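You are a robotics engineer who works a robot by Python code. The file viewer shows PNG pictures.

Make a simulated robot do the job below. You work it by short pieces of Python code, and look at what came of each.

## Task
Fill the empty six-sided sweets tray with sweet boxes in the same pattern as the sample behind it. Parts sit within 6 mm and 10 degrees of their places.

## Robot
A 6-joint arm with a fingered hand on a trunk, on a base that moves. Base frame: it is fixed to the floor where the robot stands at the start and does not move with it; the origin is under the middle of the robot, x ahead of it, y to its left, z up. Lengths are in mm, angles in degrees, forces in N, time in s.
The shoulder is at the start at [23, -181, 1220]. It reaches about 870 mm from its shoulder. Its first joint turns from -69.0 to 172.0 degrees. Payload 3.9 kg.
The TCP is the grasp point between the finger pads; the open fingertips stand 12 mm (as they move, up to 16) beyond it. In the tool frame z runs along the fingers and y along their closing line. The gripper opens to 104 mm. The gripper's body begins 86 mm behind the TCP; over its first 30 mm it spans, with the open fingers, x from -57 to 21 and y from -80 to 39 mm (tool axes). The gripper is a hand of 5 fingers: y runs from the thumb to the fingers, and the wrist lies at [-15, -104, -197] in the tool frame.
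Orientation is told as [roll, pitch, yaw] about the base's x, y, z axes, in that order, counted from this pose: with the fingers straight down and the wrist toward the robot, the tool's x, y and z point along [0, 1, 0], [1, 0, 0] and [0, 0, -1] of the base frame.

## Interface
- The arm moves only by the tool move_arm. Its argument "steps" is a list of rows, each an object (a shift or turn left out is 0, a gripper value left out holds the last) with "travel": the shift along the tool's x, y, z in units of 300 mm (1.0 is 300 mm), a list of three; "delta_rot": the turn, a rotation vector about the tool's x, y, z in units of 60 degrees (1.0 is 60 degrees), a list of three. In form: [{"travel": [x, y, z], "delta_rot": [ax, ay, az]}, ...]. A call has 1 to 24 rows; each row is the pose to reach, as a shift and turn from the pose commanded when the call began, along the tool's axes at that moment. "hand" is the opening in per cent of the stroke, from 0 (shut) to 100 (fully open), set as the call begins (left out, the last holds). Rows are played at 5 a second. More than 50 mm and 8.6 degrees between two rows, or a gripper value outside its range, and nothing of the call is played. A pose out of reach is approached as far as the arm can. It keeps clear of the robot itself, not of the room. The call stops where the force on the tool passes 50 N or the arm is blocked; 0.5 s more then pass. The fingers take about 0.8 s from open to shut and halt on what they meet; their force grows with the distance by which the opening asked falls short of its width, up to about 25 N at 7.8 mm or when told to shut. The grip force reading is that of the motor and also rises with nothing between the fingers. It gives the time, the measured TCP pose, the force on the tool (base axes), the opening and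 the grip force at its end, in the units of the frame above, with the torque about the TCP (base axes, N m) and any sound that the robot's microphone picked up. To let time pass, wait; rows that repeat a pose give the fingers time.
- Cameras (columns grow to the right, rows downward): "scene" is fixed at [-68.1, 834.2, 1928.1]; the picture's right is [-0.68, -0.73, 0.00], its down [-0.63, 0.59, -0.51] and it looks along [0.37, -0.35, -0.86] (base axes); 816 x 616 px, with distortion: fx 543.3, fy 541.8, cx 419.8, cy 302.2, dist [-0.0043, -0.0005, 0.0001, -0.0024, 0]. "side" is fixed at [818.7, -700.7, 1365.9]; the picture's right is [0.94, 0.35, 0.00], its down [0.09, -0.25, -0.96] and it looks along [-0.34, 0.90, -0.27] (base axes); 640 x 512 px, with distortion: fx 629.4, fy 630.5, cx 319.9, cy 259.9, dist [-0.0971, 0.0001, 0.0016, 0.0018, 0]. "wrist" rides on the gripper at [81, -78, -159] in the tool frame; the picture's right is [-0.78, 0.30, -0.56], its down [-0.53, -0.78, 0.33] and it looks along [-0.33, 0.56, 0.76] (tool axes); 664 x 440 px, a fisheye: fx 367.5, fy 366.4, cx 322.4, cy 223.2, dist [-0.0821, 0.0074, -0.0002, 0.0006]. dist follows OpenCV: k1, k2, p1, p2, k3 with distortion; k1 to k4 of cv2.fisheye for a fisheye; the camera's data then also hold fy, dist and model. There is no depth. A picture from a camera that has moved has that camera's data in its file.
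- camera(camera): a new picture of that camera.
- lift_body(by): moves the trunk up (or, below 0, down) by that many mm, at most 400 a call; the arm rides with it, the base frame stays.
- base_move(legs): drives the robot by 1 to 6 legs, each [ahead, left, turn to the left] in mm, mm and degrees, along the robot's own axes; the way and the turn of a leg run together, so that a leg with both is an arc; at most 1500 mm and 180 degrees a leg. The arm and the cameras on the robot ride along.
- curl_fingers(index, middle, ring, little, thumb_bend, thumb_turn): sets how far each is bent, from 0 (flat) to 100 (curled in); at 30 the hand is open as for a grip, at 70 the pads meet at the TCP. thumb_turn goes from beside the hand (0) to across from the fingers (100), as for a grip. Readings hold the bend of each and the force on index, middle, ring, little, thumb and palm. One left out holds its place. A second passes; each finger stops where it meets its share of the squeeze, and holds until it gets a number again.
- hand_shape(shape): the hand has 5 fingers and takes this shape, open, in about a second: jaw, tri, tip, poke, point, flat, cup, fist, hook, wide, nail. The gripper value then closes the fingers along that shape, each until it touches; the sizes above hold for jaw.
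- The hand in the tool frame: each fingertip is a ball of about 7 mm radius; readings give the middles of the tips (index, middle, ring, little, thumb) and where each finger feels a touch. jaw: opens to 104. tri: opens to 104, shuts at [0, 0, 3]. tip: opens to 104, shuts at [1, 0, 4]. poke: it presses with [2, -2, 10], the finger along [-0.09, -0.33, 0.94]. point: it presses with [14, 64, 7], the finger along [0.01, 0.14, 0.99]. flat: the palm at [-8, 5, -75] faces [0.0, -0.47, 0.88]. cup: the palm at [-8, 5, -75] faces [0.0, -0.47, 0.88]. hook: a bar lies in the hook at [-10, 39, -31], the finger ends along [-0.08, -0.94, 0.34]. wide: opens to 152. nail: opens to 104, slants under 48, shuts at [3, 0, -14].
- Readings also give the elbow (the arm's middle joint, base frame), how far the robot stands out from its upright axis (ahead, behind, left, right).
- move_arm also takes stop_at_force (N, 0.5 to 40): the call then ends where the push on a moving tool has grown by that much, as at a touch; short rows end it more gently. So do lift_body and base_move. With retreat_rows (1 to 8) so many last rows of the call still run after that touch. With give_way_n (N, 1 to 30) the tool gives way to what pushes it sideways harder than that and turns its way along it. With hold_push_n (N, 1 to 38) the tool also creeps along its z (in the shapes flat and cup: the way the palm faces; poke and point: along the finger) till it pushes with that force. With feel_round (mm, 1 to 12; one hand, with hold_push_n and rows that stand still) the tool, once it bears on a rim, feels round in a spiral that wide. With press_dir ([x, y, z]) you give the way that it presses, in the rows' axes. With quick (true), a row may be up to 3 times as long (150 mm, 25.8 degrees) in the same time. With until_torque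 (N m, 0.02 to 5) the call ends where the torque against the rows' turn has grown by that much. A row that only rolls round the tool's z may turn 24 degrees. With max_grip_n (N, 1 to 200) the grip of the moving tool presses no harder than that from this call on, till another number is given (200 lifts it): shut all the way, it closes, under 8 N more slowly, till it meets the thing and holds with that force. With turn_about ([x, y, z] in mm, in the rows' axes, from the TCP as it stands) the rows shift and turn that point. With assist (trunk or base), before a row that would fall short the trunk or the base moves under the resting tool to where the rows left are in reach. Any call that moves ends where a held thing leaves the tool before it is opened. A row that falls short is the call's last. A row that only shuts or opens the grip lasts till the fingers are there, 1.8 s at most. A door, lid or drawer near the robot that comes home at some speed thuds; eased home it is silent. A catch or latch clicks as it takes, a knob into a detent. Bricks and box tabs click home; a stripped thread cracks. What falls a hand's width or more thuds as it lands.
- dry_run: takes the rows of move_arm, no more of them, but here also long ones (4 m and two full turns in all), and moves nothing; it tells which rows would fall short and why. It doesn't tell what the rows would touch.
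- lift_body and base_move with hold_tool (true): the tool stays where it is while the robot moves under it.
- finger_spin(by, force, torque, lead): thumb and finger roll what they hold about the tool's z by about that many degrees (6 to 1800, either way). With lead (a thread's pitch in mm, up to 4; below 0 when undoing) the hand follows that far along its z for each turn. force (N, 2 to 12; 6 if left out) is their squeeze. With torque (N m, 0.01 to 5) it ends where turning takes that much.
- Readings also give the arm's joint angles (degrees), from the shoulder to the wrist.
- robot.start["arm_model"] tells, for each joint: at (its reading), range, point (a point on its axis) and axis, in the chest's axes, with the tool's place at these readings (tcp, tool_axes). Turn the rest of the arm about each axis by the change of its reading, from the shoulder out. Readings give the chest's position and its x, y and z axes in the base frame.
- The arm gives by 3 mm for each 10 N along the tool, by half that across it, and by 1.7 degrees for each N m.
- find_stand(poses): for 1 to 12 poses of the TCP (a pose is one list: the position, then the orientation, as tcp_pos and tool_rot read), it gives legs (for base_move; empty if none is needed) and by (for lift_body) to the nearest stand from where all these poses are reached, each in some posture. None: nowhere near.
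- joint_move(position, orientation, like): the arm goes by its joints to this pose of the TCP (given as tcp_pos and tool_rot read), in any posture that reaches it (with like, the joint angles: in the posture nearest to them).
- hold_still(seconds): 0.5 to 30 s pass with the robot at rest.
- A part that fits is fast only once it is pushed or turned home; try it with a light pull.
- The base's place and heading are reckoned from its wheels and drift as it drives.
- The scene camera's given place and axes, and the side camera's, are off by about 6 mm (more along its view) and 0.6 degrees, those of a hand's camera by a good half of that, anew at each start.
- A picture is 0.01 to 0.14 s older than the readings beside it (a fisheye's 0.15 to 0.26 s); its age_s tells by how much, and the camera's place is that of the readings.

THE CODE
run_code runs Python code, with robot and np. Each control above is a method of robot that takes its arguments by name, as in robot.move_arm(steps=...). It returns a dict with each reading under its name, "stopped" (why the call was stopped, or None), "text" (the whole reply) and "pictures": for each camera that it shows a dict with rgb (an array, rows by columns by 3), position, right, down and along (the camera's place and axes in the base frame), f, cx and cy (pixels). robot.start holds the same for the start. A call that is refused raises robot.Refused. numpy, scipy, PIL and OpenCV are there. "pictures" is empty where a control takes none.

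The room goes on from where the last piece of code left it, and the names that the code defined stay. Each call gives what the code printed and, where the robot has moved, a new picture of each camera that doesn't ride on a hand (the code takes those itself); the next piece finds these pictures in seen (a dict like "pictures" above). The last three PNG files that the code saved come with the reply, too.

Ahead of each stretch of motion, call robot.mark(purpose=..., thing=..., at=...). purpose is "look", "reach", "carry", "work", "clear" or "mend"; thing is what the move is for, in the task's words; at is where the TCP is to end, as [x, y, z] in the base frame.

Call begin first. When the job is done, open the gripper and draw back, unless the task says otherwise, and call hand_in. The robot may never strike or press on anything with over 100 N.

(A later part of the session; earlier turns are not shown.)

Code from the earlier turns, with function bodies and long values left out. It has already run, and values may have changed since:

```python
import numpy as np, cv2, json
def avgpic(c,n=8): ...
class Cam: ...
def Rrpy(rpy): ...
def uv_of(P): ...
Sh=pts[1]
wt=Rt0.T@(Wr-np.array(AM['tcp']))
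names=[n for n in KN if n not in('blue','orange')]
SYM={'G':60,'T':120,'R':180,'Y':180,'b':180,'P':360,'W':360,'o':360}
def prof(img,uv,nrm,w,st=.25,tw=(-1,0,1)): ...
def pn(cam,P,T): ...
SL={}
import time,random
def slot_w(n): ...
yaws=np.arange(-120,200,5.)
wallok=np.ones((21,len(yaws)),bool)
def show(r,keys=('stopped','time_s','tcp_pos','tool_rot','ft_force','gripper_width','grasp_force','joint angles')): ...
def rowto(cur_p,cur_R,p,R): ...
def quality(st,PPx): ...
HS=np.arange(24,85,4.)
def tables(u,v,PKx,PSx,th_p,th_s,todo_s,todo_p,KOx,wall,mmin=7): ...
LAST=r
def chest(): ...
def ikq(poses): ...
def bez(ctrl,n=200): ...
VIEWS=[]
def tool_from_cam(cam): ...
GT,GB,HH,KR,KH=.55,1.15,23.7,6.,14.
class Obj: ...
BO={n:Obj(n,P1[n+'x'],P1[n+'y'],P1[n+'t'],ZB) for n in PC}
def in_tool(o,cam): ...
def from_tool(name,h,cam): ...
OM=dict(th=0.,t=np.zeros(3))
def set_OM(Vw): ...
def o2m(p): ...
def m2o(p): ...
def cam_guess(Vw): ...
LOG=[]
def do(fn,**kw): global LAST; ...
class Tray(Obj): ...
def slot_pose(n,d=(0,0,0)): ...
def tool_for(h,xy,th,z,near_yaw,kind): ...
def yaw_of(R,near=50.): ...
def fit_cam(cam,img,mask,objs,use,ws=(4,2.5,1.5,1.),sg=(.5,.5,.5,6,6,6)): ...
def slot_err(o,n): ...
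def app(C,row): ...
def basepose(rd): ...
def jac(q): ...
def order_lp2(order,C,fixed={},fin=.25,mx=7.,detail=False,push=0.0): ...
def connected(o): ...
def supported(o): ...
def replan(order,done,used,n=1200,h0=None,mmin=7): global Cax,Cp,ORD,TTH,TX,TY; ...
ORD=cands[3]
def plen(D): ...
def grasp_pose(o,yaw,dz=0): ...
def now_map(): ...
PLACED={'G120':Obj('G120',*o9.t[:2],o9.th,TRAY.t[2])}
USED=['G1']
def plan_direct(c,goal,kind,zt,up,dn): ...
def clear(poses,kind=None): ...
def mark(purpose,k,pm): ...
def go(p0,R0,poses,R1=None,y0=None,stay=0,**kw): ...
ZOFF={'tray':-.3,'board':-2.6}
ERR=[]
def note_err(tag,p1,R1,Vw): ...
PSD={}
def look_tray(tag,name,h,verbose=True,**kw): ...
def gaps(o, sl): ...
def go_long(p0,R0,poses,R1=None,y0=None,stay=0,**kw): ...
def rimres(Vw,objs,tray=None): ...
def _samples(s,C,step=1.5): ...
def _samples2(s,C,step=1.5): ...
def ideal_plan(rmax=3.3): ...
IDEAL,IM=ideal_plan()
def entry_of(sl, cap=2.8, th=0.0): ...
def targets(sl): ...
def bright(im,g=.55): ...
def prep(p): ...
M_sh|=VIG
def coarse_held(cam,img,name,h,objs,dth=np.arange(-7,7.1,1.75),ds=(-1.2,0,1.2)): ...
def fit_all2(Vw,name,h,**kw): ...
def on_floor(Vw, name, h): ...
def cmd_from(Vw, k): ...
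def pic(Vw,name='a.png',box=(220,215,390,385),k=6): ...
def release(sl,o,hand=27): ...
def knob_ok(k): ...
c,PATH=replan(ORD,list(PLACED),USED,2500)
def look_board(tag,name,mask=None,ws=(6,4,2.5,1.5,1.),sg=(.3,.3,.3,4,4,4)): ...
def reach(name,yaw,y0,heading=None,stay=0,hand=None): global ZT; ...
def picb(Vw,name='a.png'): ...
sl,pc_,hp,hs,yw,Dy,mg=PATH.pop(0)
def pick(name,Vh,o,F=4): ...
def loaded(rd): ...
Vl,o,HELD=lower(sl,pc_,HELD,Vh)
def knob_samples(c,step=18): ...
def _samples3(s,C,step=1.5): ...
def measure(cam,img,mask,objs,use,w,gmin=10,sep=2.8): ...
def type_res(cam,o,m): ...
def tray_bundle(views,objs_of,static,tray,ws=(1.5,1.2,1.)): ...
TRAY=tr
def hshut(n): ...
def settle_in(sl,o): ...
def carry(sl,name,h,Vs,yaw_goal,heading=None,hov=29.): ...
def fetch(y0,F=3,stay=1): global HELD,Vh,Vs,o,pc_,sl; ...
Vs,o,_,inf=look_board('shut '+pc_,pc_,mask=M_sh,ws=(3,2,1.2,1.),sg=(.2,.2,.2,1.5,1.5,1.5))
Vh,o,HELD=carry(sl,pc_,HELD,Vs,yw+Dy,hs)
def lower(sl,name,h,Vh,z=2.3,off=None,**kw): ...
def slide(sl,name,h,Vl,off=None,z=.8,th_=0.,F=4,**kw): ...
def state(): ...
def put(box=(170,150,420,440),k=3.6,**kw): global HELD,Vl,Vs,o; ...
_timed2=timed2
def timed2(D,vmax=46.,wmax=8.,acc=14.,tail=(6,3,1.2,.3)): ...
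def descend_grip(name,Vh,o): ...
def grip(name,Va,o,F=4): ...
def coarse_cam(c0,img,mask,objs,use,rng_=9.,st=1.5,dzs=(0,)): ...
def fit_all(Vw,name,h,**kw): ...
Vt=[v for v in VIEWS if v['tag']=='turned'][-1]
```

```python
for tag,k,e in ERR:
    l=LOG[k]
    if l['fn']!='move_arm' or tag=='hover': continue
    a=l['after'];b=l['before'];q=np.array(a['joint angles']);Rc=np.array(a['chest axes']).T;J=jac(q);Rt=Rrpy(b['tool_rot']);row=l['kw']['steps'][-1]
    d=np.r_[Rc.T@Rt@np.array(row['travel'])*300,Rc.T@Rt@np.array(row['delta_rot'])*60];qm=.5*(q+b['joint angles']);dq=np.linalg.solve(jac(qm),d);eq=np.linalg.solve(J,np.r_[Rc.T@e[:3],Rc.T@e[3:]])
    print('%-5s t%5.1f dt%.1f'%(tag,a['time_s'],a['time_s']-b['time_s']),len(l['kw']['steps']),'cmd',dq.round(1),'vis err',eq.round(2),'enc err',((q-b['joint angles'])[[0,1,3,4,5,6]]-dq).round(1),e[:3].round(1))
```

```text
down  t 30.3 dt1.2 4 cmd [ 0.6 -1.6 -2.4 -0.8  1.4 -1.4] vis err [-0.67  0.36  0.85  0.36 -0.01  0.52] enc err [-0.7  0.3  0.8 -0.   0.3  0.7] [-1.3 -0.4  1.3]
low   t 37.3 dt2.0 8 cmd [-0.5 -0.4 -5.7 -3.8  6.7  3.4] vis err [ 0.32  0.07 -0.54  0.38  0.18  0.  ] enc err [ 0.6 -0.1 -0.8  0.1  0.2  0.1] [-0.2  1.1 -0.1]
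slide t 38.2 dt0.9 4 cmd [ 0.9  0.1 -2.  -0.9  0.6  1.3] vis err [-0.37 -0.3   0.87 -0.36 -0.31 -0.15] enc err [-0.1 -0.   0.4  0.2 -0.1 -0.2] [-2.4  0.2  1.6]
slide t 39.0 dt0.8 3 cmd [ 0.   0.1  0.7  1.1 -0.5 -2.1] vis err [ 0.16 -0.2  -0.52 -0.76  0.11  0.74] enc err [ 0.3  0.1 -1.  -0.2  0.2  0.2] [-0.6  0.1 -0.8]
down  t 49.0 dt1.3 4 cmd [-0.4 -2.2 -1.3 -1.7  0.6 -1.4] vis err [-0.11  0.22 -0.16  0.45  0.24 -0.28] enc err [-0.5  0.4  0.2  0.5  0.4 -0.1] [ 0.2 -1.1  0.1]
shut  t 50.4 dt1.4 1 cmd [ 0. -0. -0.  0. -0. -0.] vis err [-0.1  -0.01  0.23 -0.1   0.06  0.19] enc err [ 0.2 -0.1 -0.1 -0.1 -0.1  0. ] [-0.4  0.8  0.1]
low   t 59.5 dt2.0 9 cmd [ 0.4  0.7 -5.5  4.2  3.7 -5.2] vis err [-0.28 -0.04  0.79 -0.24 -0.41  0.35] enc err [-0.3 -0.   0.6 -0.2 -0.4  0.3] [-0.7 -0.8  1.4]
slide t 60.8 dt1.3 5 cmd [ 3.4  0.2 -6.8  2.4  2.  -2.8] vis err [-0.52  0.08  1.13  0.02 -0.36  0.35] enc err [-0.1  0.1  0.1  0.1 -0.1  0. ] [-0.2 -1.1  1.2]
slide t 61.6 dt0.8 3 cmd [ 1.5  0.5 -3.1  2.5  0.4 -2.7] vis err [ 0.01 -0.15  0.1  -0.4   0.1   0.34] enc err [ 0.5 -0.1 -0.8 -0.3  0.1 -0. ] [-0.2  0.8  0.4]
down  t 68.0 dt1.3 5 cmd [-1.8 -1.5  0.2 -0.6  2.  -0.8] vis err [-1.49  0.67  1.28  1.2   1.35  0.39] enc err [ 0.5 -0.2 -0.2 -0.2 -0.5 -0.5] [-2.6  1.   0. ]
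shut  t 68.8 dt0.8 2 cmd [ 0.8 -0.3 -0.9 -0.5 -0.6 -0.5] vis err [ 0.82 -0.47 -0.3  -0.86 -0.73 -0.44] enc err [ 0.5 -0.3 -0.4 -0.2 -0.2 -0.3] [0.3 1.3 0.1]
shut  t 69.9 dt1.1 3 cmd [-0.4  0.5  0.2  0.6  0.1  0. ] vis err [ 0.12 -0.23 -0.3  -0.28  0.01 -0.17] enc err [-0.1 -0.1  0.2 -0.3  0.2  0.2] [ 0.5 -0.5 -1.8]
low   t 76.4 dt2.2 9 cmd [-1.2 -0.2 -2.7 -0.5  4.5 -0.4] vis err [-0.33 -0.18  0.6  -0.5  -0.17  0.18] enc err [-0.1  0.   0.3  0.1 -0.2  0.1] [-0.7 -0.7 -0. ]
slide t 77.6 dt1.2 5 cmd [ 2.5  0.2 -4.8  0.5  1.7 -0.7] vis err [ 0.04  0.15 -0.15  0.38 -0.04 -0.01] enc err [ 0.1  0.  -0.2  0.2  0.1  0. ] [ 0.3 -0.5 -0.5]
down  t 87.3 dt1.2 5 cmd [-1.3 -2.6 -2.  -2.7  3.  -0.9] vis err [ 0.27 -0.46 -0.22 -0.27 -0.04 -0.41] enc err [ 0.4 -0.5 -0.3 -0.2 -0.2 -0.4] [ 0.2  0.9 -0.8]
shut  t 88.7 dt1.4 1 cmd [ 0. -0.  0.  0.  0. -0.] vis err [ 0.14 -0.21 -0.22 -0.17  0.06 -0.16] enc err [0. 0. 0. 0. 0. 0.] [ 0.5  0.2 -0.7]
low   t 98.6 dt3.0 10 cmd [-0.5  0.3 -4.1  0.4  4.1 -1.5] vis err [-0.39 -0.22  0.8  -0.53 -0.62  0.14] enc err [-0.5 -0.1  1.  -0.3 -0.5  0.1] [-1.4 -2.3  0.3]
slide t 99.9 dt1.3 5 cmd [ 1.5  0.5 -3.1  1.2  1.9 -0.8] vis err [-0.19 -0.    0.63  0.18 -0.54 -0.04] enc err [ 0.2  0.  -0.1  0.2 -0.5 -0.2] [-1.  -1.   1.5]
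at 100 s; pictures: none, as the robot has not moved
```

```python
Vs,o,HELD=slide(sl,pc_,HELD,Vs,z=.6);state()
e=slot_err(o,sl)
if np.linalg.norm(e[:2]-IDEAL[sl])<1.2 and abs(e[2])<1.5: settle_in(sl,o);fetch(Vs['yaw']);state()
```

```text
{'stopped': None, 'time_s': 100.8, 'ft_force': [-1.1, -3.1, 1.7], 'finger forces': [3.6, 0.0, 0.1, 0.1, 4.4, 0.1]}
 [home P180] cam [-0.05 -0.14  0.12 -0.41  0.91 -0.48] sd [0.46 0.43 0.32] rim (169, 0.89) moved [('W180', array([-0.2,  0.4,  0.3]))] poor {}
   held (130, 0.93) [-1.03  1.64  0.58 -0.33 -0.85  0.02] sd [0.2  0.22 0.2  0.06 0.07 0.1 ]
 err slide [ 0.58  0.89 -0.18  0.2  -0.16 -0.23]
   at [-0.51  1.5   0.35  0.44 -0.37  1.66] want [-0.7  1.9] {'rim150': np.float64(0.2), 'rim210': array([1.3, 1.5]), 'W180': 0.7}
{'G120': [-0.1, -0.6, 0.0], 'T150': [0.0, 1.3, 0.4], 'T90': [-2.1, 1.4, -1.4], 'W180': [0.0, 1.6, 0.1]}
== T210 T6 68.0 68.0 -10.0 127.0
{'stopped': None, 'time_s': 107.3, 'robot x, y, heading': [-127.0, 279.9, 67.8], 'joint angles': [-7.7, 41.4, 0.0, 116.2, 4.0, -102.4, 86.4]}
 [hover T6] cam [ 0.14 -0.15  0.18 -0.88 -1.59  0.44] [0.08 0.12 0.08] 0.86 10 box 108 0.89 [ 0.22  0.05 -0.51]
 err hover [ 3.35  0.81  0.25 -0.14  0.12  0.21]
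{'stopped': None, 'time_s': 108.7, 'ft_force': [0.0, -0.6, -0.1]}
 [at T6] cam [ 0.14 -0.15  0.15 -1.15 -1.89  1.52] [0.07 0.11 0.07] 0.84 10 box 92 0.86 [-0.05  0.02  0.03]
 err down [-0.16  1.25 -0.98 -0.12  0.1  -0.01]
 rest (tool axes) [-1.17  0.38 -0.68] 
None 110.3 5.1 [3.6, 0.0, 0.0, 0.1, 3.6, 0.1] [[1.2, 4.8, 5.2], None, None, None, [-0.1, -6.4, 4.0]] [0.2, 1.4, 0.9]
 [shut T6] cam [ 0.1  -0.12  0.16 -0.02  0.4   0.15] [0.07 0.11 0.07] 0.86 10 box 70 0.86 [ 2.2  -0.39  0.32]
 err shut [-0.3  -0.82  0.25  0.03 -0.02  0.03]
 in tool [ 0.21 -0.76 37.97] by reading 38.8
 targets {'final': array([-2.4,  2.2]), 'entry': array([ 2.2, -0. ]), 'margin': np.float64(2.8)}
{'stopped': None, 'time_s': 115.8, 'finger forces': [3.6, 0.1, 0.1, 0.1, 3.6, 0.0], 'joint angles': [43.3, -8.5, 0.0, 67.2, 17.7, -82.3, -40.5]}
  coarse (-1.5, 1.5, 0.0)
 [hover T210] cam [-0.01 -0.22  0.05 -0.44  0.07  0.5 ] sd [0.55 0.59 0.51] rim (120, 0.95) moved [] poor {}
   held (69, 0.8) [-1.56 -0.05  0.52  0.03 -0.55  0.04] sd [0.35 0.57 0.5  0.12 0.14 0.2 ]
 err hover [ 0.99  2.01  0.02  0.41 -0.24 -0.11]
   at [ 1.51  1.46  0.41 29.05 -1.18  0.06] {'rim210': array([2.8, 3.1]), 'P180': 1.2}
{'G120': [-0.3, -0.5, 0.1], 'T150': [-0.2, 1.5, 0.7], 'T90': [-2.1, 1.4, -1.4], 'W180': [0.0, 1.6, 0.2], 'P180': [-0.7, 1.6, 0.5]}
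at 116 s; pictures: scene, side, a.png
```

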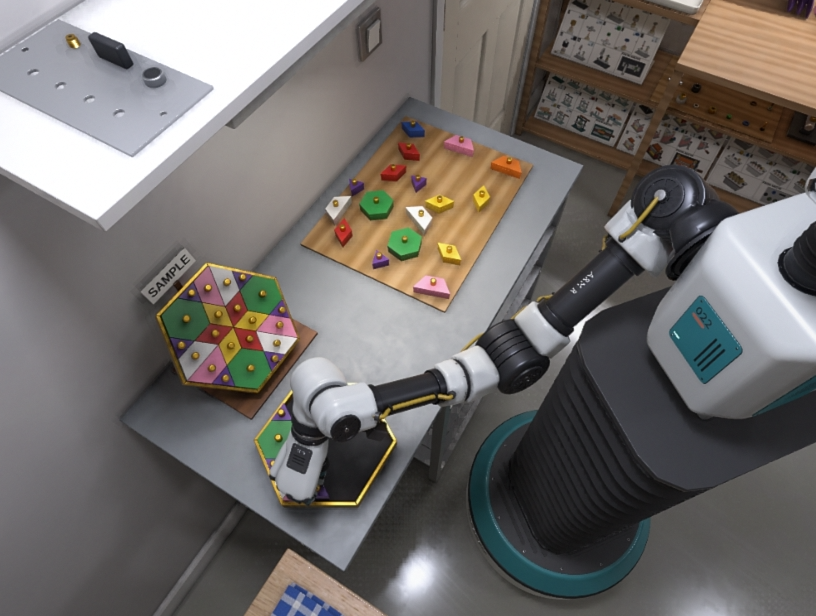

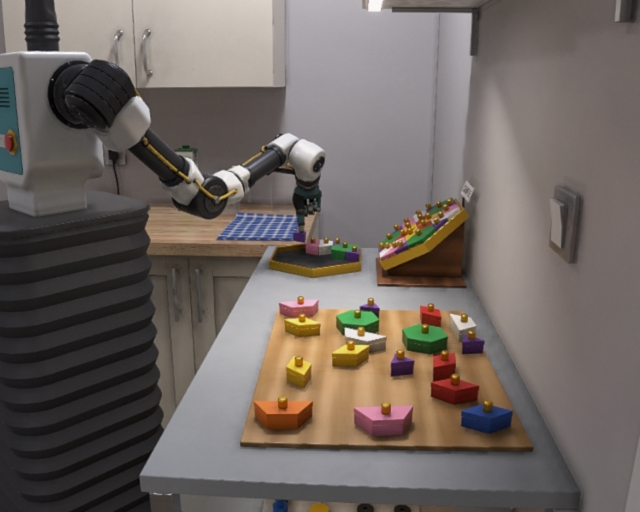

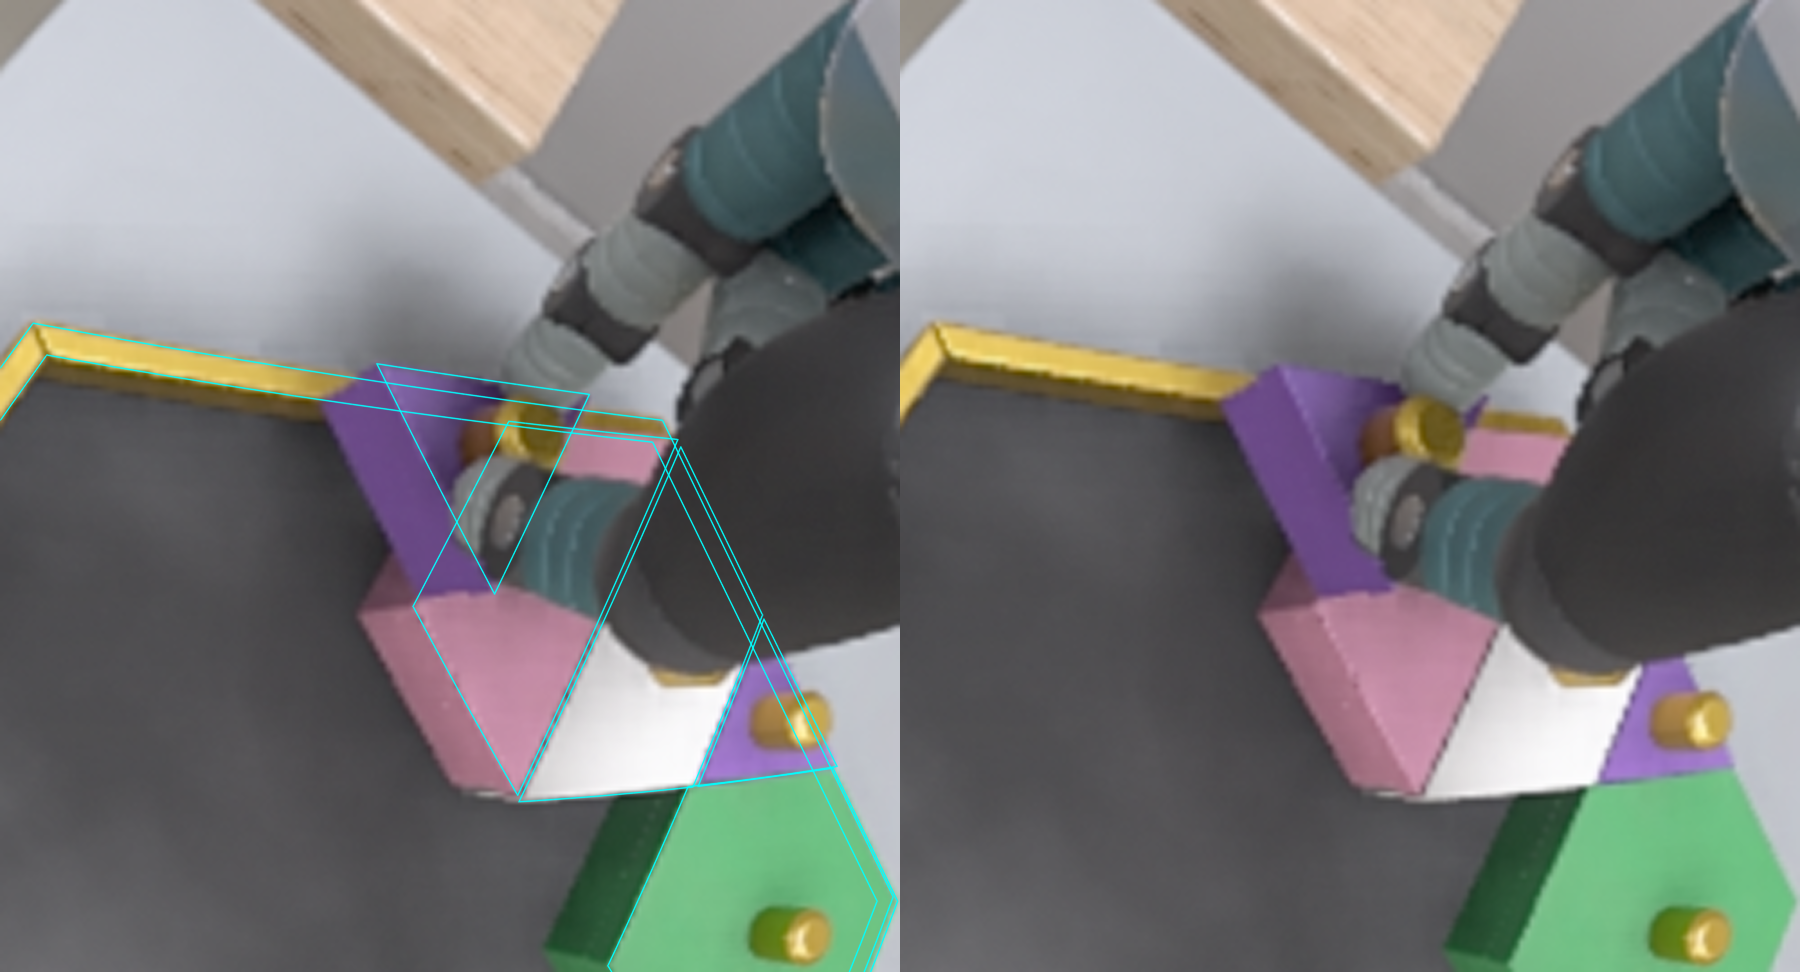

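```python
def radial():
    pc,Rc=chest();sh=Rc@Sh+pc;w=np.array(LAST['tcp_pos'])+Rrpy(LAST['tool_rot'])@wt-sh;w[2]=0;return w/np.linalg.norm(w)
def lower(sl,name,h,Vh,z=2.3,off=None,bias=1.,**kw):
    e,m=entry_of(sl);e=e if off is None else np.array(off);print(' entry',e.round(1),'margin',round(m,2))
    xy,th=slot_pose(sl,list(e)+[0]);p1,R1,y1=tool_for(h,xy,th,TRAY.t[2]+z,Vh['yaw'],sl[0]);pT,RT=tool_from_cam(Vh['cam']);c=np.r_[pT,yaw_of(RT,y1)];g=np.r_[p1,y1]
    zb=Vh['held'].t[2]-TRAY.t[2];d=max(0,min(zb-HH-2,c[2]-g[2]-6));a=np.r_[g[:2],c[2]-d,y1]
    n=max(1,int(np.ceil(max(np.linalg.norm((a-c)[:3])/4,abs(y1-c[3])/3))));L=a[2]-g[2];k=max(1,int(np.ceil((L-3)/5)))
    poses=np.vstack([np.linspace(c,a,n+1)[1:],[a-[0,0,s_,0] for s_ in list(np.linspace(0,L-3,k+1)[1:])+[L-1.,L-.25,L]]])
    poses[:,:3]+=bias*radial()*np.clip((c[2]-poses[:,2:3])/12,0,1)
    f=np.linalg.norm((a-c)[:3]);mark('carry',name,p1)
    r=go(pT,RT,poses,R1,blend=max(f,.01)/(f+L),stop_at_force=3.5,**kw);show(r,('stopped','time_s','ft_force','finger forces'))
    Vl,o,h=look_tray('low '+sl,name,h,sgh=(1.5,1.5,3,1,1,.1));note_err('low',poses[-1][:3],R1,Vl);Vl['yaw']=y1;print('   at',slot_err(o,sl),gaps(o,sl));Vl['stopped']=r['stopped'];return Vl,o,h
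put()
```

```text
entry [ 2.4 -0.3] margin 2.86
{'stopped': None, 'time_s': 118.1, 'ft_force': [0.5, 0.0, -0.2], 'finger forces': [3.8, 0.1, 0.0, 0.0, 3.8, 0.1]}
 [low T210] cam [-0.01 -0.1   0.1  -2.41 -0.66 -1.1 ] sd [0.4  0.45 0.4 ] rim (110, 0.88) moved [('P180', array([-0.1,  0.3,  0. ]))] poor {'T150': (24, 0.67)}
   held (76, 0.74) [-1.14 -0.62 -3.67 -0.51 -0.39  0.01] sd [0.35 0.7  0.46 0.11 0.1  0.1 ]
 err low [-2.75 -2.94  0.25 -0.22 -0.13 -0.05]
   at [ 4.54 -3.66 -3.71  2.58 -1.52 -0.26] {'rim210': array([1.6, 4.2])}
{'stopped': None, 'time_s': 119.3, 'ft_force': [0.0, -1.5, 0.7], 'finger forces': [3.2, 0.0, 0.0, 0.0, 4.5, 0.0]}
 [home T210] cam [ 0.07 -0.06  0.04  0.12 -0.11 -0.64] sd [0.45 0.47 0.39] rim (165, 0.81) moved [('T150', array([ 0.1, -0.3, -0.3])), ('W180', array([-0.5,  0.6,  0.5]))] poor {}
   held (62, 0.84) [-0.37  2.35  1.09  0.33 -0.72  0.01] sd [0.4  1.   0.7  0.21 0.11 0.1 ]
 err slide [ 0.02  0.5   0.1   0.    0.19 -0.04]
   at [-2.28  1.41  1.06  0.94  0.36  2.54] want [-2.4  2.2] {'rim210': array([-0.2,  0.5]), 'P180': 0.7}
{'G120': [-0.1, -0.6, -0.2], 'T150': [-0.3, 1.0, 0.8], 'T90': [-2.1, 1.4, -1.4], 'W180': [-0.3, 2.2, -0.2], 'P180': [-0.6, 1.7, 0.7]}
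at 119 s; pictures: scene, side, a.png
```

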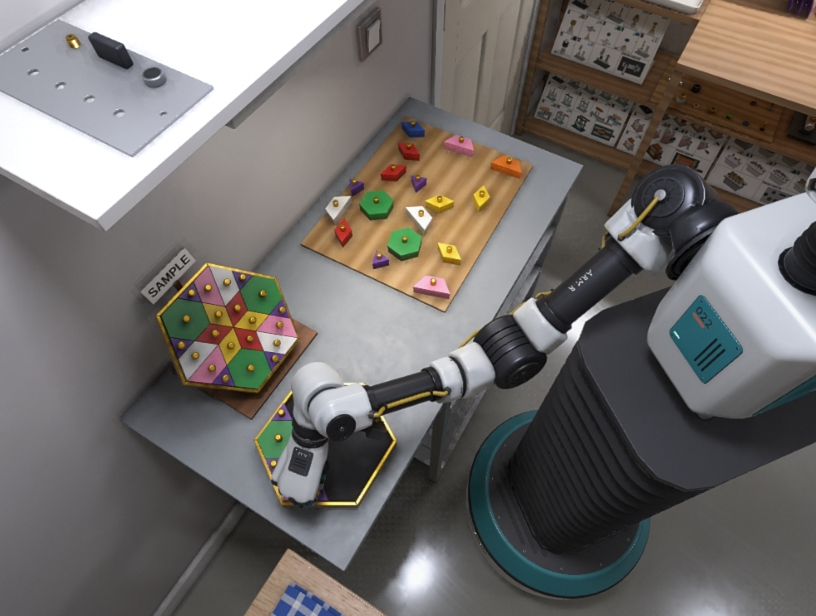

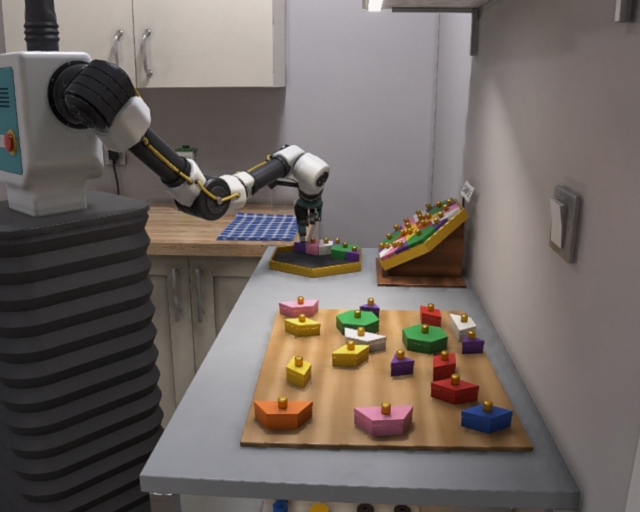

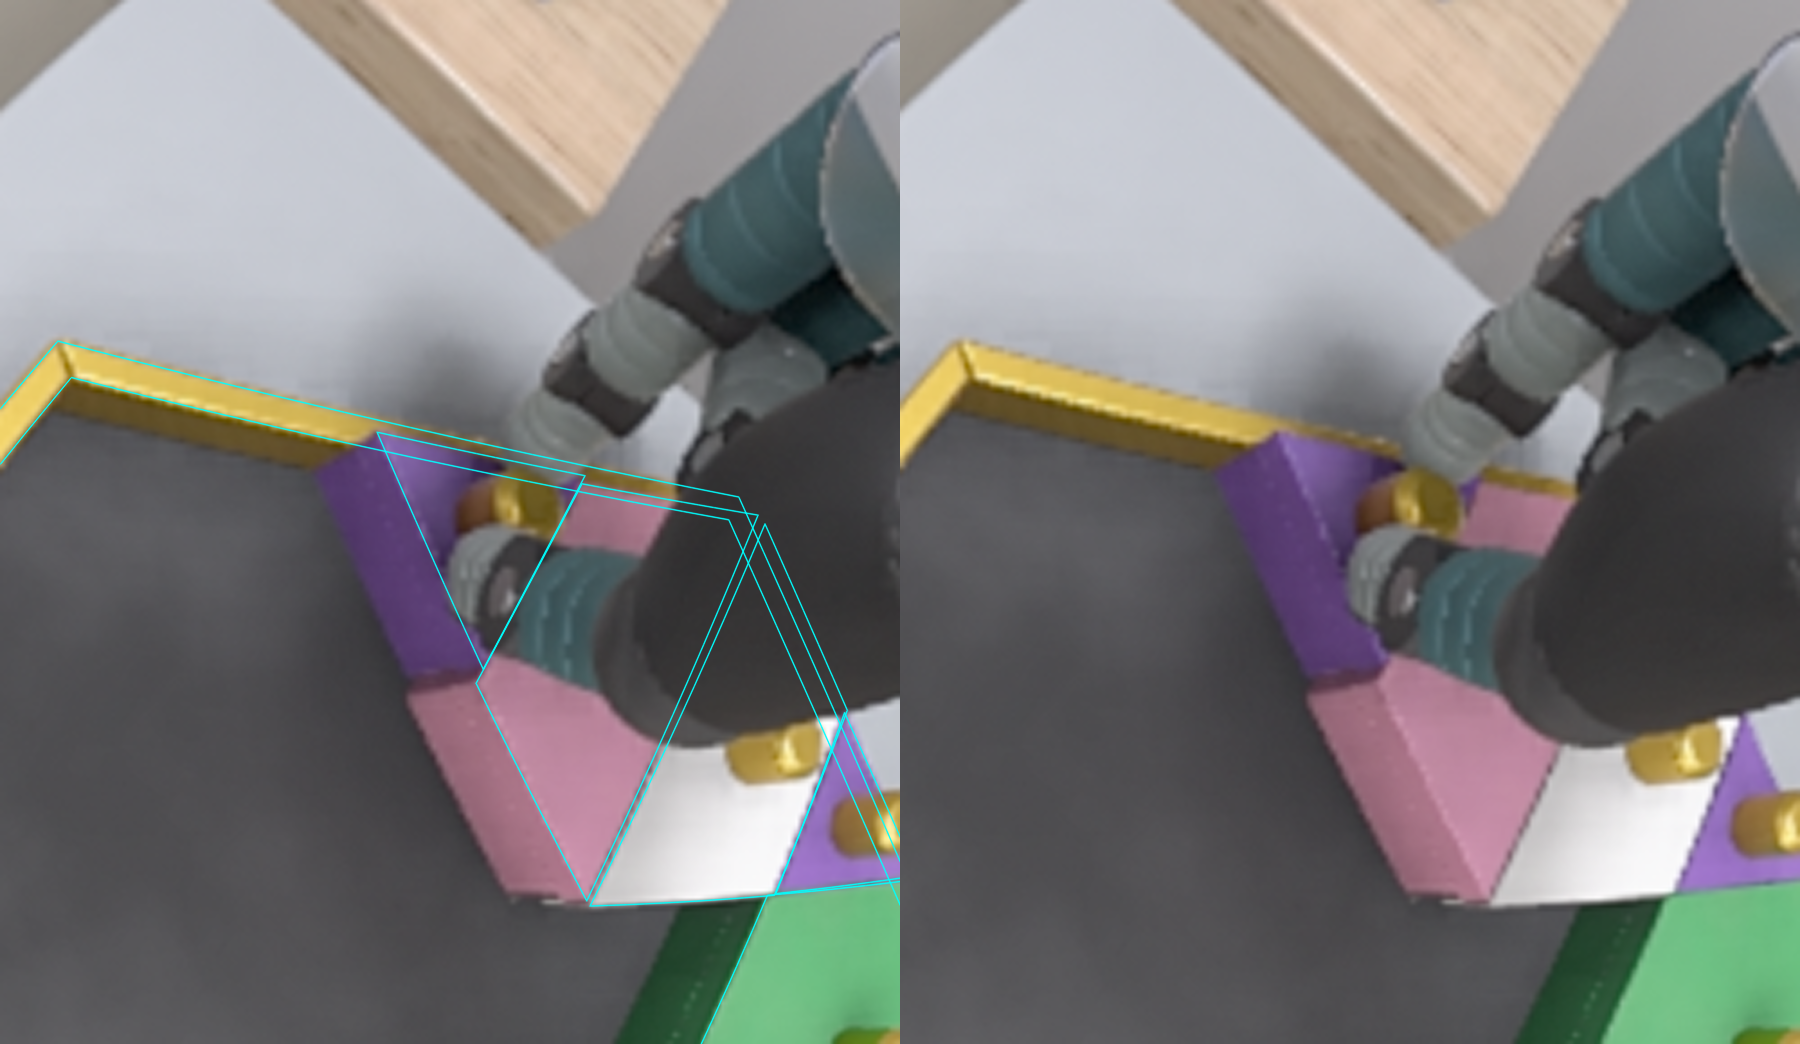

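```python
def snap(tag,n=4):
    time.sleep(1.3);w=avgpic('wrist',n);VIEWS.append(dict(tag=tag,pic=w,read={k:v for k,v in LAST.items() if k not in('pictures','text')}))
    for v in VIEWS[:-40]: v['pic'].pop('e',None)
    return VIEWS[-1]
settle_in(sl,o);print(PATH[0])
pT,RT=now_map();g=grasp_pose(BO['R2'],-65,20);D=plan_direct(np.r_[pT,yaw_of(RT,117)],g,None,1000,14,6);ps=timed2(D);print(len(ps),ikq(m2o(ps))[1].round(),clear(ps).round())
def options(sl,name,hs_list=None):
    b,Rb=basepose(LAST);u,v=uv_of(o2m(np.r_[b,0]));j=ORD.index(sl);i=names.index(name)
    PKx=np.array([list(BO[n].t[:2])+[952] if n in BO else [500,300,952] for n in names]);PSx=np.array([list(slot_w(n)[0])+[953] for n in ORD]);KOx=np.array([knob_ok(k) for k in range(21)])
    T,turn=tables(u,v,PKx,PSx,[BO[n].th if n in BO else 0 for n in names],[slot_w(n)[1] for n in ORD],[j],[i],KOx,wallok,6);best,arg=T[j,i]
    return sorted((round(best[a,b_],1),HS[a],HS[b_],*arg[a,b_].round()) for a in range(len(HS)) for b_ in range(len(HS)) if best[a,b_]<100)
c,P2_=replan(ORD,list(PLACED),USED,2500,mmin=7);print(c)
for p_ in P2_: print([x if isinstance(x,str) else float(x) for x in p_])
```

```text
('R150', 'R2', np.float64(68.0), np.float64(68.0), np.float64(-65.0), np.float64(186.0), np.float64(8.0))
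30 [ 9. 10. 11. 13. 15. 17. 19. 21. 20. 20. 20. 19. 18. 17. 16. 15. 15. 15.
 13. 10.  8.  8.  8.  9. 11. 12. 12. 12. 12. 12.] [169. 175. 156. 130. 114. 104.  95.  85.  77.  67.  63.  70.  84. 100.
 119. 141. 157. 148. 146. 144. 119.  91.  63.  41.  27.  20.  20.  20.
  20.  20.]
42.6658647121066
['R150', 'R2', 68.0, 68.0, -65.0, 186.0, 8.0]
['Y90', 'Y1', 28.0, 60.0, 35.0, 72.0, 14.0]
['P60', 'P1', 40.0, 68.0, -30.0, 142.0, 14.0]
['W60', 'W2', 52.0, 52.0, 110.0, -4.0, 11.0]
['Y210', 'Y3', 52.0, 68.0, 150.0, -48.0, 13.0]
['G240', 'G3', 68.0, 68.0, 165.0, -18.0, 10.0]
['T270', 'T3', 68.0, 68.0, -10.0, 140.0, 8.0]
['R270', 'R3', 68.0, 68.0, 80.0, 60.0, 10.0]
['W300', 'W1', 68.0, 76.0, -15.0, 116.0, 14.0]
['P300', 'P3', 52.0, 64.0, 110.0, 12.0, 10.0]
['T330', 'T5', 64.0, 64.0, 120.0, -19.0, 10.0]
['T30', 'T2', 52.0, 52.0, -20.0, 133.0, 10.0]
['Y330', 'Y2', 52.0, 56.0, 115.0, 30.0, 8.0]
['R30', 'R1', 56.0, 56.0, -20.0, 126.0, 8.0]
['G0', 'G2', 56.0, 56.0, 65.0, 52.0, 13.0]
at 119 s; pictures: none, as the robot has not moved
```

```python
def tables(u,v,PKx,PSx,th_p,th_s,todo_s,todo_p,KOx,wall,mmin=7):
    qp=np.array([np.where(wall,quality((u,v,h,0),PKx),-1) for h in HS]);qs=np.array([np.where(KOx,quality((u,v,h,0),PSx),-1) for h in HS])
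    T={}
    dH=HS[None,:]-HS[:,None];turn=np.where(dH==0,0,1+np.abs(dH)/60)
    for j in todo_s:
        for i in todo_p:
            kd=ORD[j][0]
            if names[i][0]!=kd: continue
            best=np.full((len(HS),len(HS)),1e3);arg=np.zeros((len(HS),len(HS),3))
            for D in th_s[j]-th_p[i]+SYM[kd]*np.arange(-12,12):
                if not -60<D<190: continue
                qq=np.array([np.interp(yaws+D,yaws,qs[h,j],-1,-1) for h in range(len(HS))])
                m=np.minimum(qp[:,i][:,None,:],qq[None,:,:]);m2=np.minimum(m,15)-np.abs(yaws+D-100)/60;y=m2.argmax(2);mm=np.take_along_axis(m,y[...,None],2)[...,0]
                c=np.where(mm>=mmin,8/np.clip(mm,1,15)+np.abs(D-dH-10)/100+np.maximum(0,np.abs(D-dH)-110)/25+np.abs(yaws[y]+D-100)/150,1e3)+turn
                b=c<best;best[b]=c[b];arg[b]=np.stack([yaws[y],0*mm+D,mm],-1)[b]
            T[j,i]=(best,arg)
    return T,turn
c,PATH=replan(ORD,list(PLACED),USED,3000,mmin=7);print(c)
for p_ in PATH: print([x if isinstance(x,str) else float(x) for x in p_])
fetch(Vs['yaw']);state()
```

```text
40.95164129197123
['R150', 'R1', 52.0, 68.0, 0.0, 66.0, 8.0]
['Y90', 'Y2', 56.0, 56.0, 135.0, -30.0, 7.0]
['P60', 'P1', 40.0, 72.0, -30.0, 142.0, 15.0]
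['W60', 'W2', 52.0, 52.0, 110.0, -4.0, 11.0]
['Y210', 'Y3', 52.0, 68.0, 150.0, -48.0, 13.0]
['G240', 'G3', 68.0, 68.0, 165.0, -18.0, 10.0]
['T270', 'T2', 44.0, 68.0, 0.0, 133.0, 9.0]
['R270', 'R3', 68.0, 68.0, 80.0, 60.0, 10.0]
['W300', 'W1', 68.0, 76.0, -15.0, 116.0, 14.0]
['P300', 'P3', 52.0, 64.0, 110.0, 12.0, 10.0]
['T330', 'T5', 64.0, 64.0, 120.0, -19.0, 10.0]
['T30', 'T3', 64.0, 64.0, 25.0, 20.0, 7.0]
['Y330', 'Y1', 32.0, 56.0, 10.0, 132.0, 9.0]
['R30', 'R2', 56.0, 56.0, 40.0, 66.0, 8.0]
['G0', 'G2', 56.0, 56.0, 65.0, 52.0, 13.0]
== R150 R1 52.0 68.0 0.0 66.0
{'stopped': None, 'time_s': 128.2, 'robot x, y, heading': [-126.9, 280.7, 51.5], 'joint angles': [21.2, 54.9, 0.0, 55.2, 32.3, -55.8, 28.9]}
 [hover R1] cam [-0.15 -0.08 -0.08 -0.01 -2.36  1.13] [0.3  0.37 0.27] 0.86 3 box 167 0.85 [0.24 0.28 0.46]
 err hover [ 3.94  0.71 -1.07 -0.17 -0.38 -0.  ]
{'stopped': None, 'time_s': 129.6, 'ft_force': [0.4, 0.0, 0.0]}
 [at R1] cam [-0.   -0.22  0.02 -0.72  0.11  0.92] [0.23 0.3  0.2 ] 0.82 3 box 129 0.78 [-0.12  0.09  0.03]
 err down [-0.4   0.07  0.01  0.12  0.09  0.04]
 rest (tool axes) [-0.04  0.5   0.31] 
None 131.2 9.9 [3.5, 0.1, 0.0, 0.0, 3.7, 0.1] [[1.3, 7.2, 3.7], None, None, None, [1.8, -6.2, 3.1]] [0.9, -0.6, 0.3]
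 [shut R1] cam [-0.01 -0.16  0.07 -1.09  0.43 -0.91] [0.23 0.3  0.2 ] 0.8 3 box 124 0.85 [ 0.04 -0.54 -0.06]
 err shut [-0.57 -0.04 -0.32  0.02  0.05  0.01]
 in tool [ 0.05 -0.28 38.39] by reading 38.5
 targets {'final': array([-2.4,  2. ]), 'entry': array([ 4.3, -2.3]), 'margin': np.float64(2.8)}
  coarse (9.0, -7.5, 2.0)
 turned [ 0.8 -0.3 -1.2 -1.6  1.3 -0.1 -0.3  1.1 -0.6  0.5  0.4 -0. ] [0.6 0.9 0.6] (162, 0.75) (134, 0.87)
{'stopped': None, 'time_s': 138.7, 'finger forces': [3.7, 0.0, 0.0, 0.0, 3.7, 0.0], 'joint angles': [34.2, -10.3, 0.0, 77.5, -10.9, -73.8, 1.8]}
  coarse (-9.0, 3.0, 2.0)
 [hover R150] cam [-0.18  0.07 -0.35  0.15  0.78 -0.62] sd [0.74 0.54 0.29] rim (253, 0.24) moved [('T150', array([-0.4,  0. , -0.3])), ('W180', array([-1.1, -0.3, -0.4])), ('P180', array([-1.5, -0.2,  0.2])), ('T210', array([-2.6,  1.3,  1.2]))] poor {'#': (253, 0.24), 'T150': (32, 0.44), 'W180': (46, 0.61)}
   held (128, 0.85) [ 0.87  0.47  0.22 -0.01 -0.46 -0.14] sd [0.25 0.22 0.16 0.11 0.08 0.18]
 err hover [-10.18   2.74   0.83   0.62   0.08  -0.27]
   at [ -1.65 -11.4   -0.06  29.7    1.58   0.1 ] {'W180': -6.4, 'P180': -5.1}
{'G120': [-0.2, -0.4, -0.2], 'T150': [0.0, 0.9, 0.4], 'T90': [-2.1, 1.4, -1.4], 'W180': [-0.1, 1.8, -1.3], 'P180': [-0.9, 1.5, -0.8], 'T210': [-2.9, 3.5, -1.5]}
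at 139 s; pictures: scene, side, a.png
```

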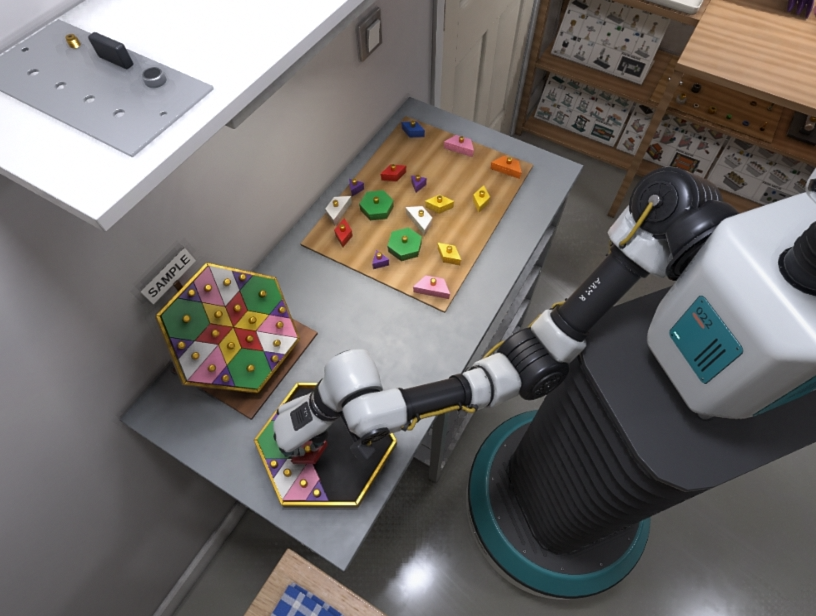

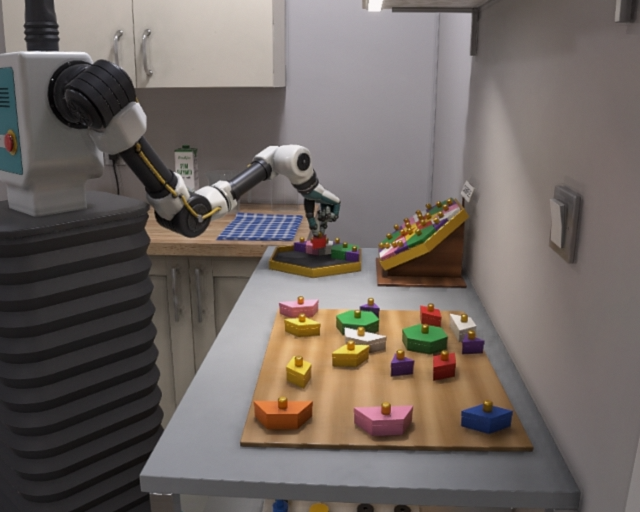

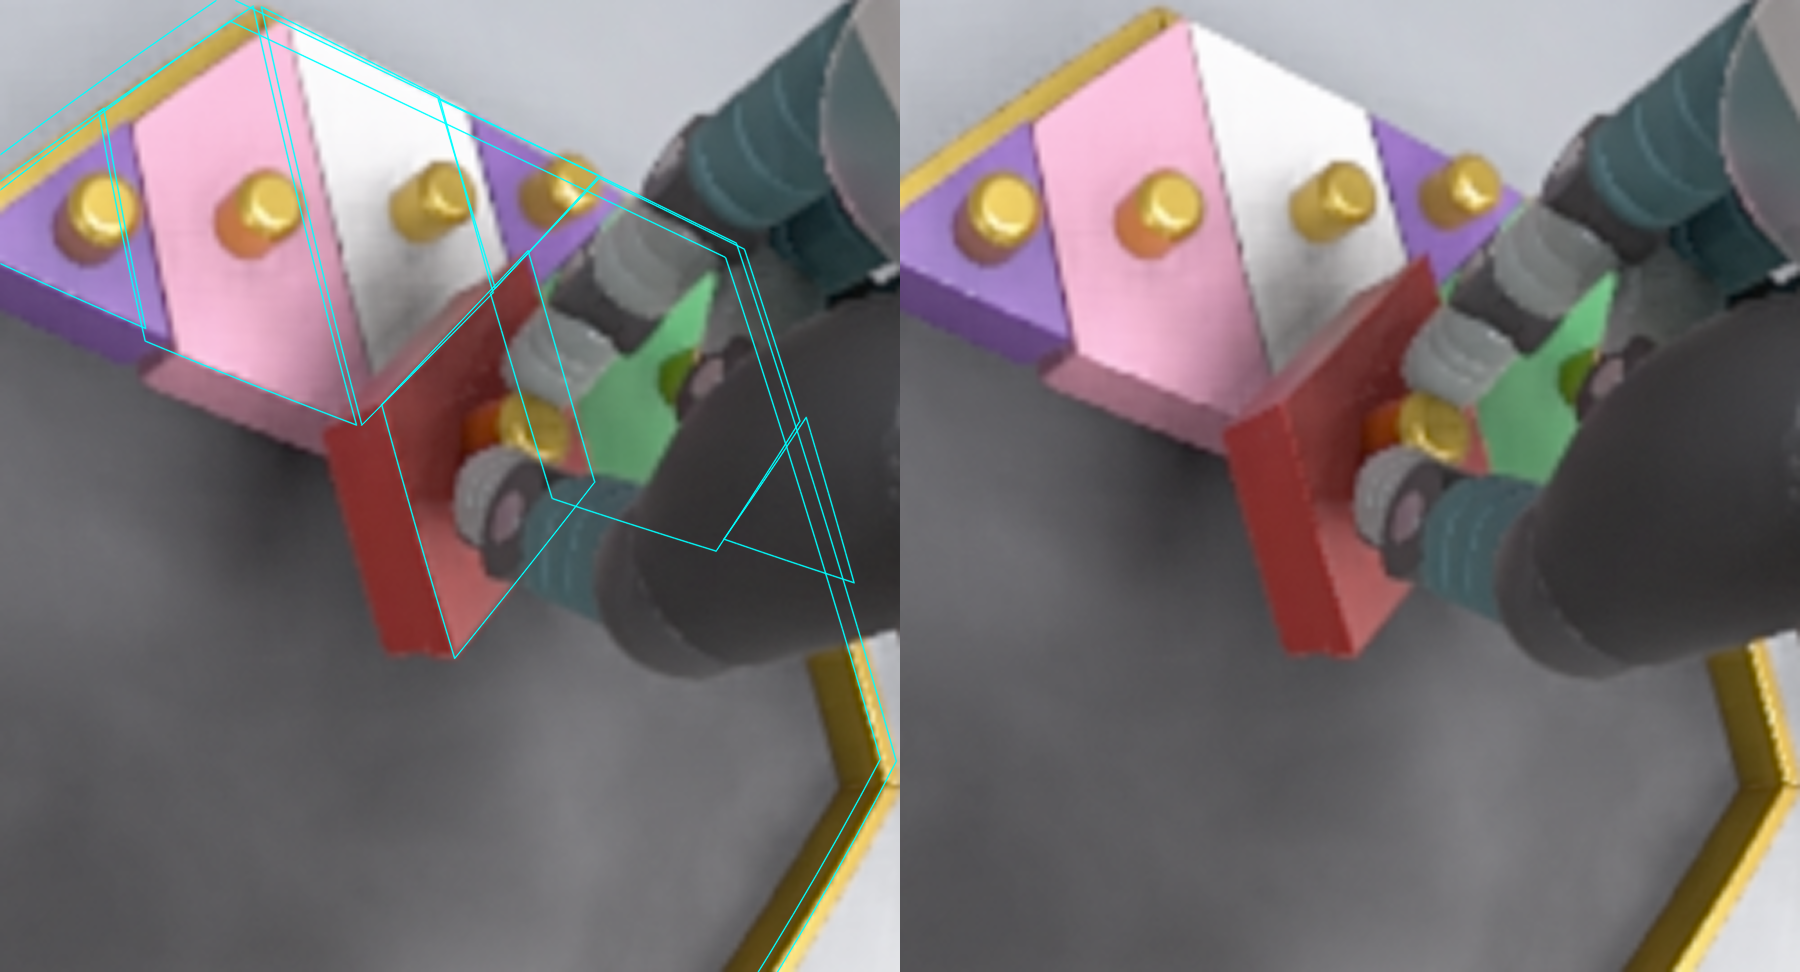

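```python
import inspect
V47=VIEWS[47];PLACED.clear();PLACED.update(V47['placed']);settle_in('T210',V47['held'])
for n in PLACED: PSD[n]=.6
PSD['T210']=1.2
state()
for i in (47,48,49,50):
    set_OM(VIEWS[i]);print(i,VIEWS[i]['tag'],np.round(OM['th'],2),OM['t'].round(1),VIEWS[i]['read']['robot x, y, heading'])
OM['t'][2]=ZOFF['tray'];OM0={'th':OM['th'],'t':OM['t'].copy()};print(ZOFF)
def score(q,name): return sum(v[0]*v[1] for n,v in q.items() if n!=name)/max(1,sum(v[0] for n,v in q.items() if n!=name))
import time
for Vw in (VIEWS[51],VIEWS[52]):
    c0=cam_guess(Vw);res=[];t0=time.time()
    for a in (-8,-4,0,4,8):
        for b in (-8,-4,0,4,8):
            try:
                cam,D,x,sd,q=fit_all2(Vw,'R1',HELD,c0=Cam(c0.p,c0.R,c0.t+[a,b,0]),sgc=(.3,.3,.3,4,4,4),ws=(5,3,2,1.2,1.),sgh=(3,3,4,1.5,1.5,.2))
                res.append((round(score(q,'R1'),2),a,b,(cam.t-c0.t).round(1),q.get('#'),cam,D,x,q))
            except Exception as e: print(a,b,e)
    res.sort(key=lambda r:-r[0]);print(Vw['tag'],time.time()-t0)
    for r in res[:6]: print(r[:5])
    Vw['res']=res
```

```text
{'G120': [-0.1, -0.6, -0.2], 'T150': [-0.3, 1.0, 0.8], 'T90': [-2.1, 1.4, -1.4], 'W180': [-0.3, 2.2, -0.2], 'P180': [-0.6, 1.7, 0.7], 'T210': [-2.2, 1.9, 1.1]}
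47 home T210 -0.2 [-0.3  0.3 -1.1] [-127.0, 279.9, 67.8]
48 hover R1 -0.2 [ 2.6  1.3 -2.5] [-126.9, 280.7, 51.5]
49 at R1 -0.26 [ 2.9  1.6 -3.2] [-126.9, 280.7, 51.5]
50 shut R1 -0.25 [ 2.   2.  -2.9] [-126.9, 280.7, 51.5]
{'tray': -1.5, 'board': -2.6}
turned 13.35846757888794
(0.63, 8, -8, array([13.3, -9.2, -4.5]), (210, 0.39))
(0.46, 4, -8, array([  3.9, -12. ,  -0.6]), (196, 0.53))
(0.46, 8, -4, array([ 7.2, -8.3,  0.5]), (163, 0.74))
(0.45, 0, -8, array([  2.4, -11.9,  -1.2]), (199, 0.48))
(0.37, -8, -8, array([-14. ,  -8.4,  -2.4]), (222, 0.42))
(0.37, -4, -8, array([-6. , -9.7, -0.8]), (208, 0.34))
hover R150 13.862680912017822
(0.92, -4, -4, array([-2.4, -1.9,  1.3]), (237, 0.94))
(0.91, -4, 0, array([-2.4, -1.9,  1.3]), (237, 0.93))
(0.91, 0, -4, array([-2.5, -1.9,  1.2]), (237, 0.94))
(0.91, 0, 0, array([-2.3, -1.8,  1.4]), (237, 0.94))
(0.61, 4, 0, array([ 1.7, -2. , -0.2]), (248, 0.53))
(0.6, 8, 0, array([ 6.9, -1.9, -1.2]), (221, 0.51))
at 139 s; pictures: none, as the robot has not moved
```

```python
r=VIEWS[52]['res'][0];Vh=VIEWS[52];cam,D,x,q=r[5:];Vh['cam']=cam;set_OM(Vh);print(x[:12].round(2),q)
for n in PLACED: PLACED[n]=D[n]
o=D['R1'];Vh['held']=o;Vh['placed']=dict(PLACED);HELD=in_tool(o,cam);state();print(slot_err(o,sl),gaps(o,sl),entry_of(sl),OM)
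for v in VIEWS: v.pop('res',None)
def fit_all(Vw,name,h,**kw):
    c0=kw.pop('c0',None) or cam_guess(Vw);best=None
    starts=[(0,0)]+sorted([(a,b) for a in (-8,-4,0,4,8) for b in (-8,-4,0,4,8) if (a,b)!=(0,0)],key=lambda s:np.hypot(*s))
    for k,(a,b) in enumerate(starts):
        kk=dict(kw)
        if k: kk['sgc']=tuple(kw.get('sgc',(.2,)*3)[:3])+(3,3,3)
        try: cam,D,x,sd,q=fit_all2(Vw,name,h,c0=Cam(c0.p,c0.R,c0.t+[a,b,0]),**kk)
        except Exception as e: continue
        s=score(q,name)
        if best is None or s>best[0]: best=(s,(a,b),cam,D,x,sd,q)
        if best[0]>.8: break
    Vw['score']=best[0]
    if best[1]!=(0,0) or best[0]<.8: print('  multi-start',best[:2])
    return best[2:]
def look_tray(tag,name,h,verbose=True,**kw):
    Vw=snap(tag,6);cam,D,x,sd,q=fit_all(Vw,name,h,**kw);Vw['cam']=cam;mv=[];Vw['ok']=Vw['score']>.7 and (not name or q.get(name,(0,0))[1]>.55)
    if Vw['score']>.7:
        set_OM(Vw)
        for j,n in enumerate(list(PLACED)):
            d=x[12+3*j:15+3*j];PLACED[n]=D[n]
            if n in q: PSD[n]=float(np.clip(max(sd[13+3*j:15+3*j])*1.5,.3,1.5))
            if abs(d[0])>.6 or np.hypot(*d[1:])>.3: mv.append((n,d.round(1).tolist()))
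    bad={n:v for n,v in q.items() if v[1]<.7 and v[0]>12}
    print(' [%s] score %.2f cam'%(tag,Vw['score']),x[:6].round(2),'sd',sd[3:6].round(2),'rim',q.get('#'),'moved',mv,'poor',bad)
    if not name: return Vw,None,None
    o=D[name];Vw['held']=o;Vw['placed']=dict(PLACED);print('   held',q.get(name),x[6:12].round(2),'sd',sd[6:12].round(2));return Vw,o,in_tool(o,cam)
src=inspect.getsource(carry);i=src.index("        Vt=snap('turned'");j=src.index("        p1,R1,y1=tool_for(h,xy,th,TRAY.t[2]+hov,yaw_goal,sl[0]);pT,RT=now_map()")
print(src[:i][-200:]);print(src[j:][:200])
pic(Vh,box=(170,170,420,440),k=3.6)
```

```text
[-0.06 -0.19  0.06  2.01 -2.04  0.71  0.05  0.15 -0.02  0.08  0.07 -0.09] {'#': (237, 0.94), 'R1': (123, 0.84), 'G120': (4, 1.0), 'T150': (33, 0.7), 'W180': (46, 0.98), 'P180': (86, 0.95), 'T210': (108, 0.87)}
{'G120': [-0.2, -0.2, -0.2], 'T150': [-0.4, 1.2, -0.0], 'T90': [-2.1, 1.4, -1.4], 'W180': [-0.5, 1.6, 0.3], 'P180': [-0.8, 2.0, 0.2], 'T210': [-2.3, 2.6, 0.0]}
[ -5.5  -14.48   1.58  28.77   1.31  -0.03] {'W180': -11.9, 'P180': -10.5} (array([ 3.8, -2. ]), np.float64(2.83642610435275)) {'th': np.float64(-0.23976023805142319), 't': array([0.31219732, 0.25989845, 0.23459275])}
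,m2o(np.r_[p1,y1]),dh,sl[0]);r=go(pT,RT,timed(o2m(D1),acc=13),y0=y0);assert r['stopped'] is None,r['stopped']
        r=do('base_move',legs=[[0,0,float(dh)]]);assert r['stopped'] is None,r['stopped']

        p1,R1,y1=tool_for(h,xy,th,TRAY.t[2]+hov,yaw_goal,sl[0]);pT,RT=now_map();y0=yaw_of(RT,o2m(arc[-1])[3]);c=np.r_[pT,y0];g=np.r_[p1,y1]
        D=rounded([c,np.r_[g[:2],c[2],y1],g],[(70,max(c[2]-g
at 139 s; pictures: a.png
```

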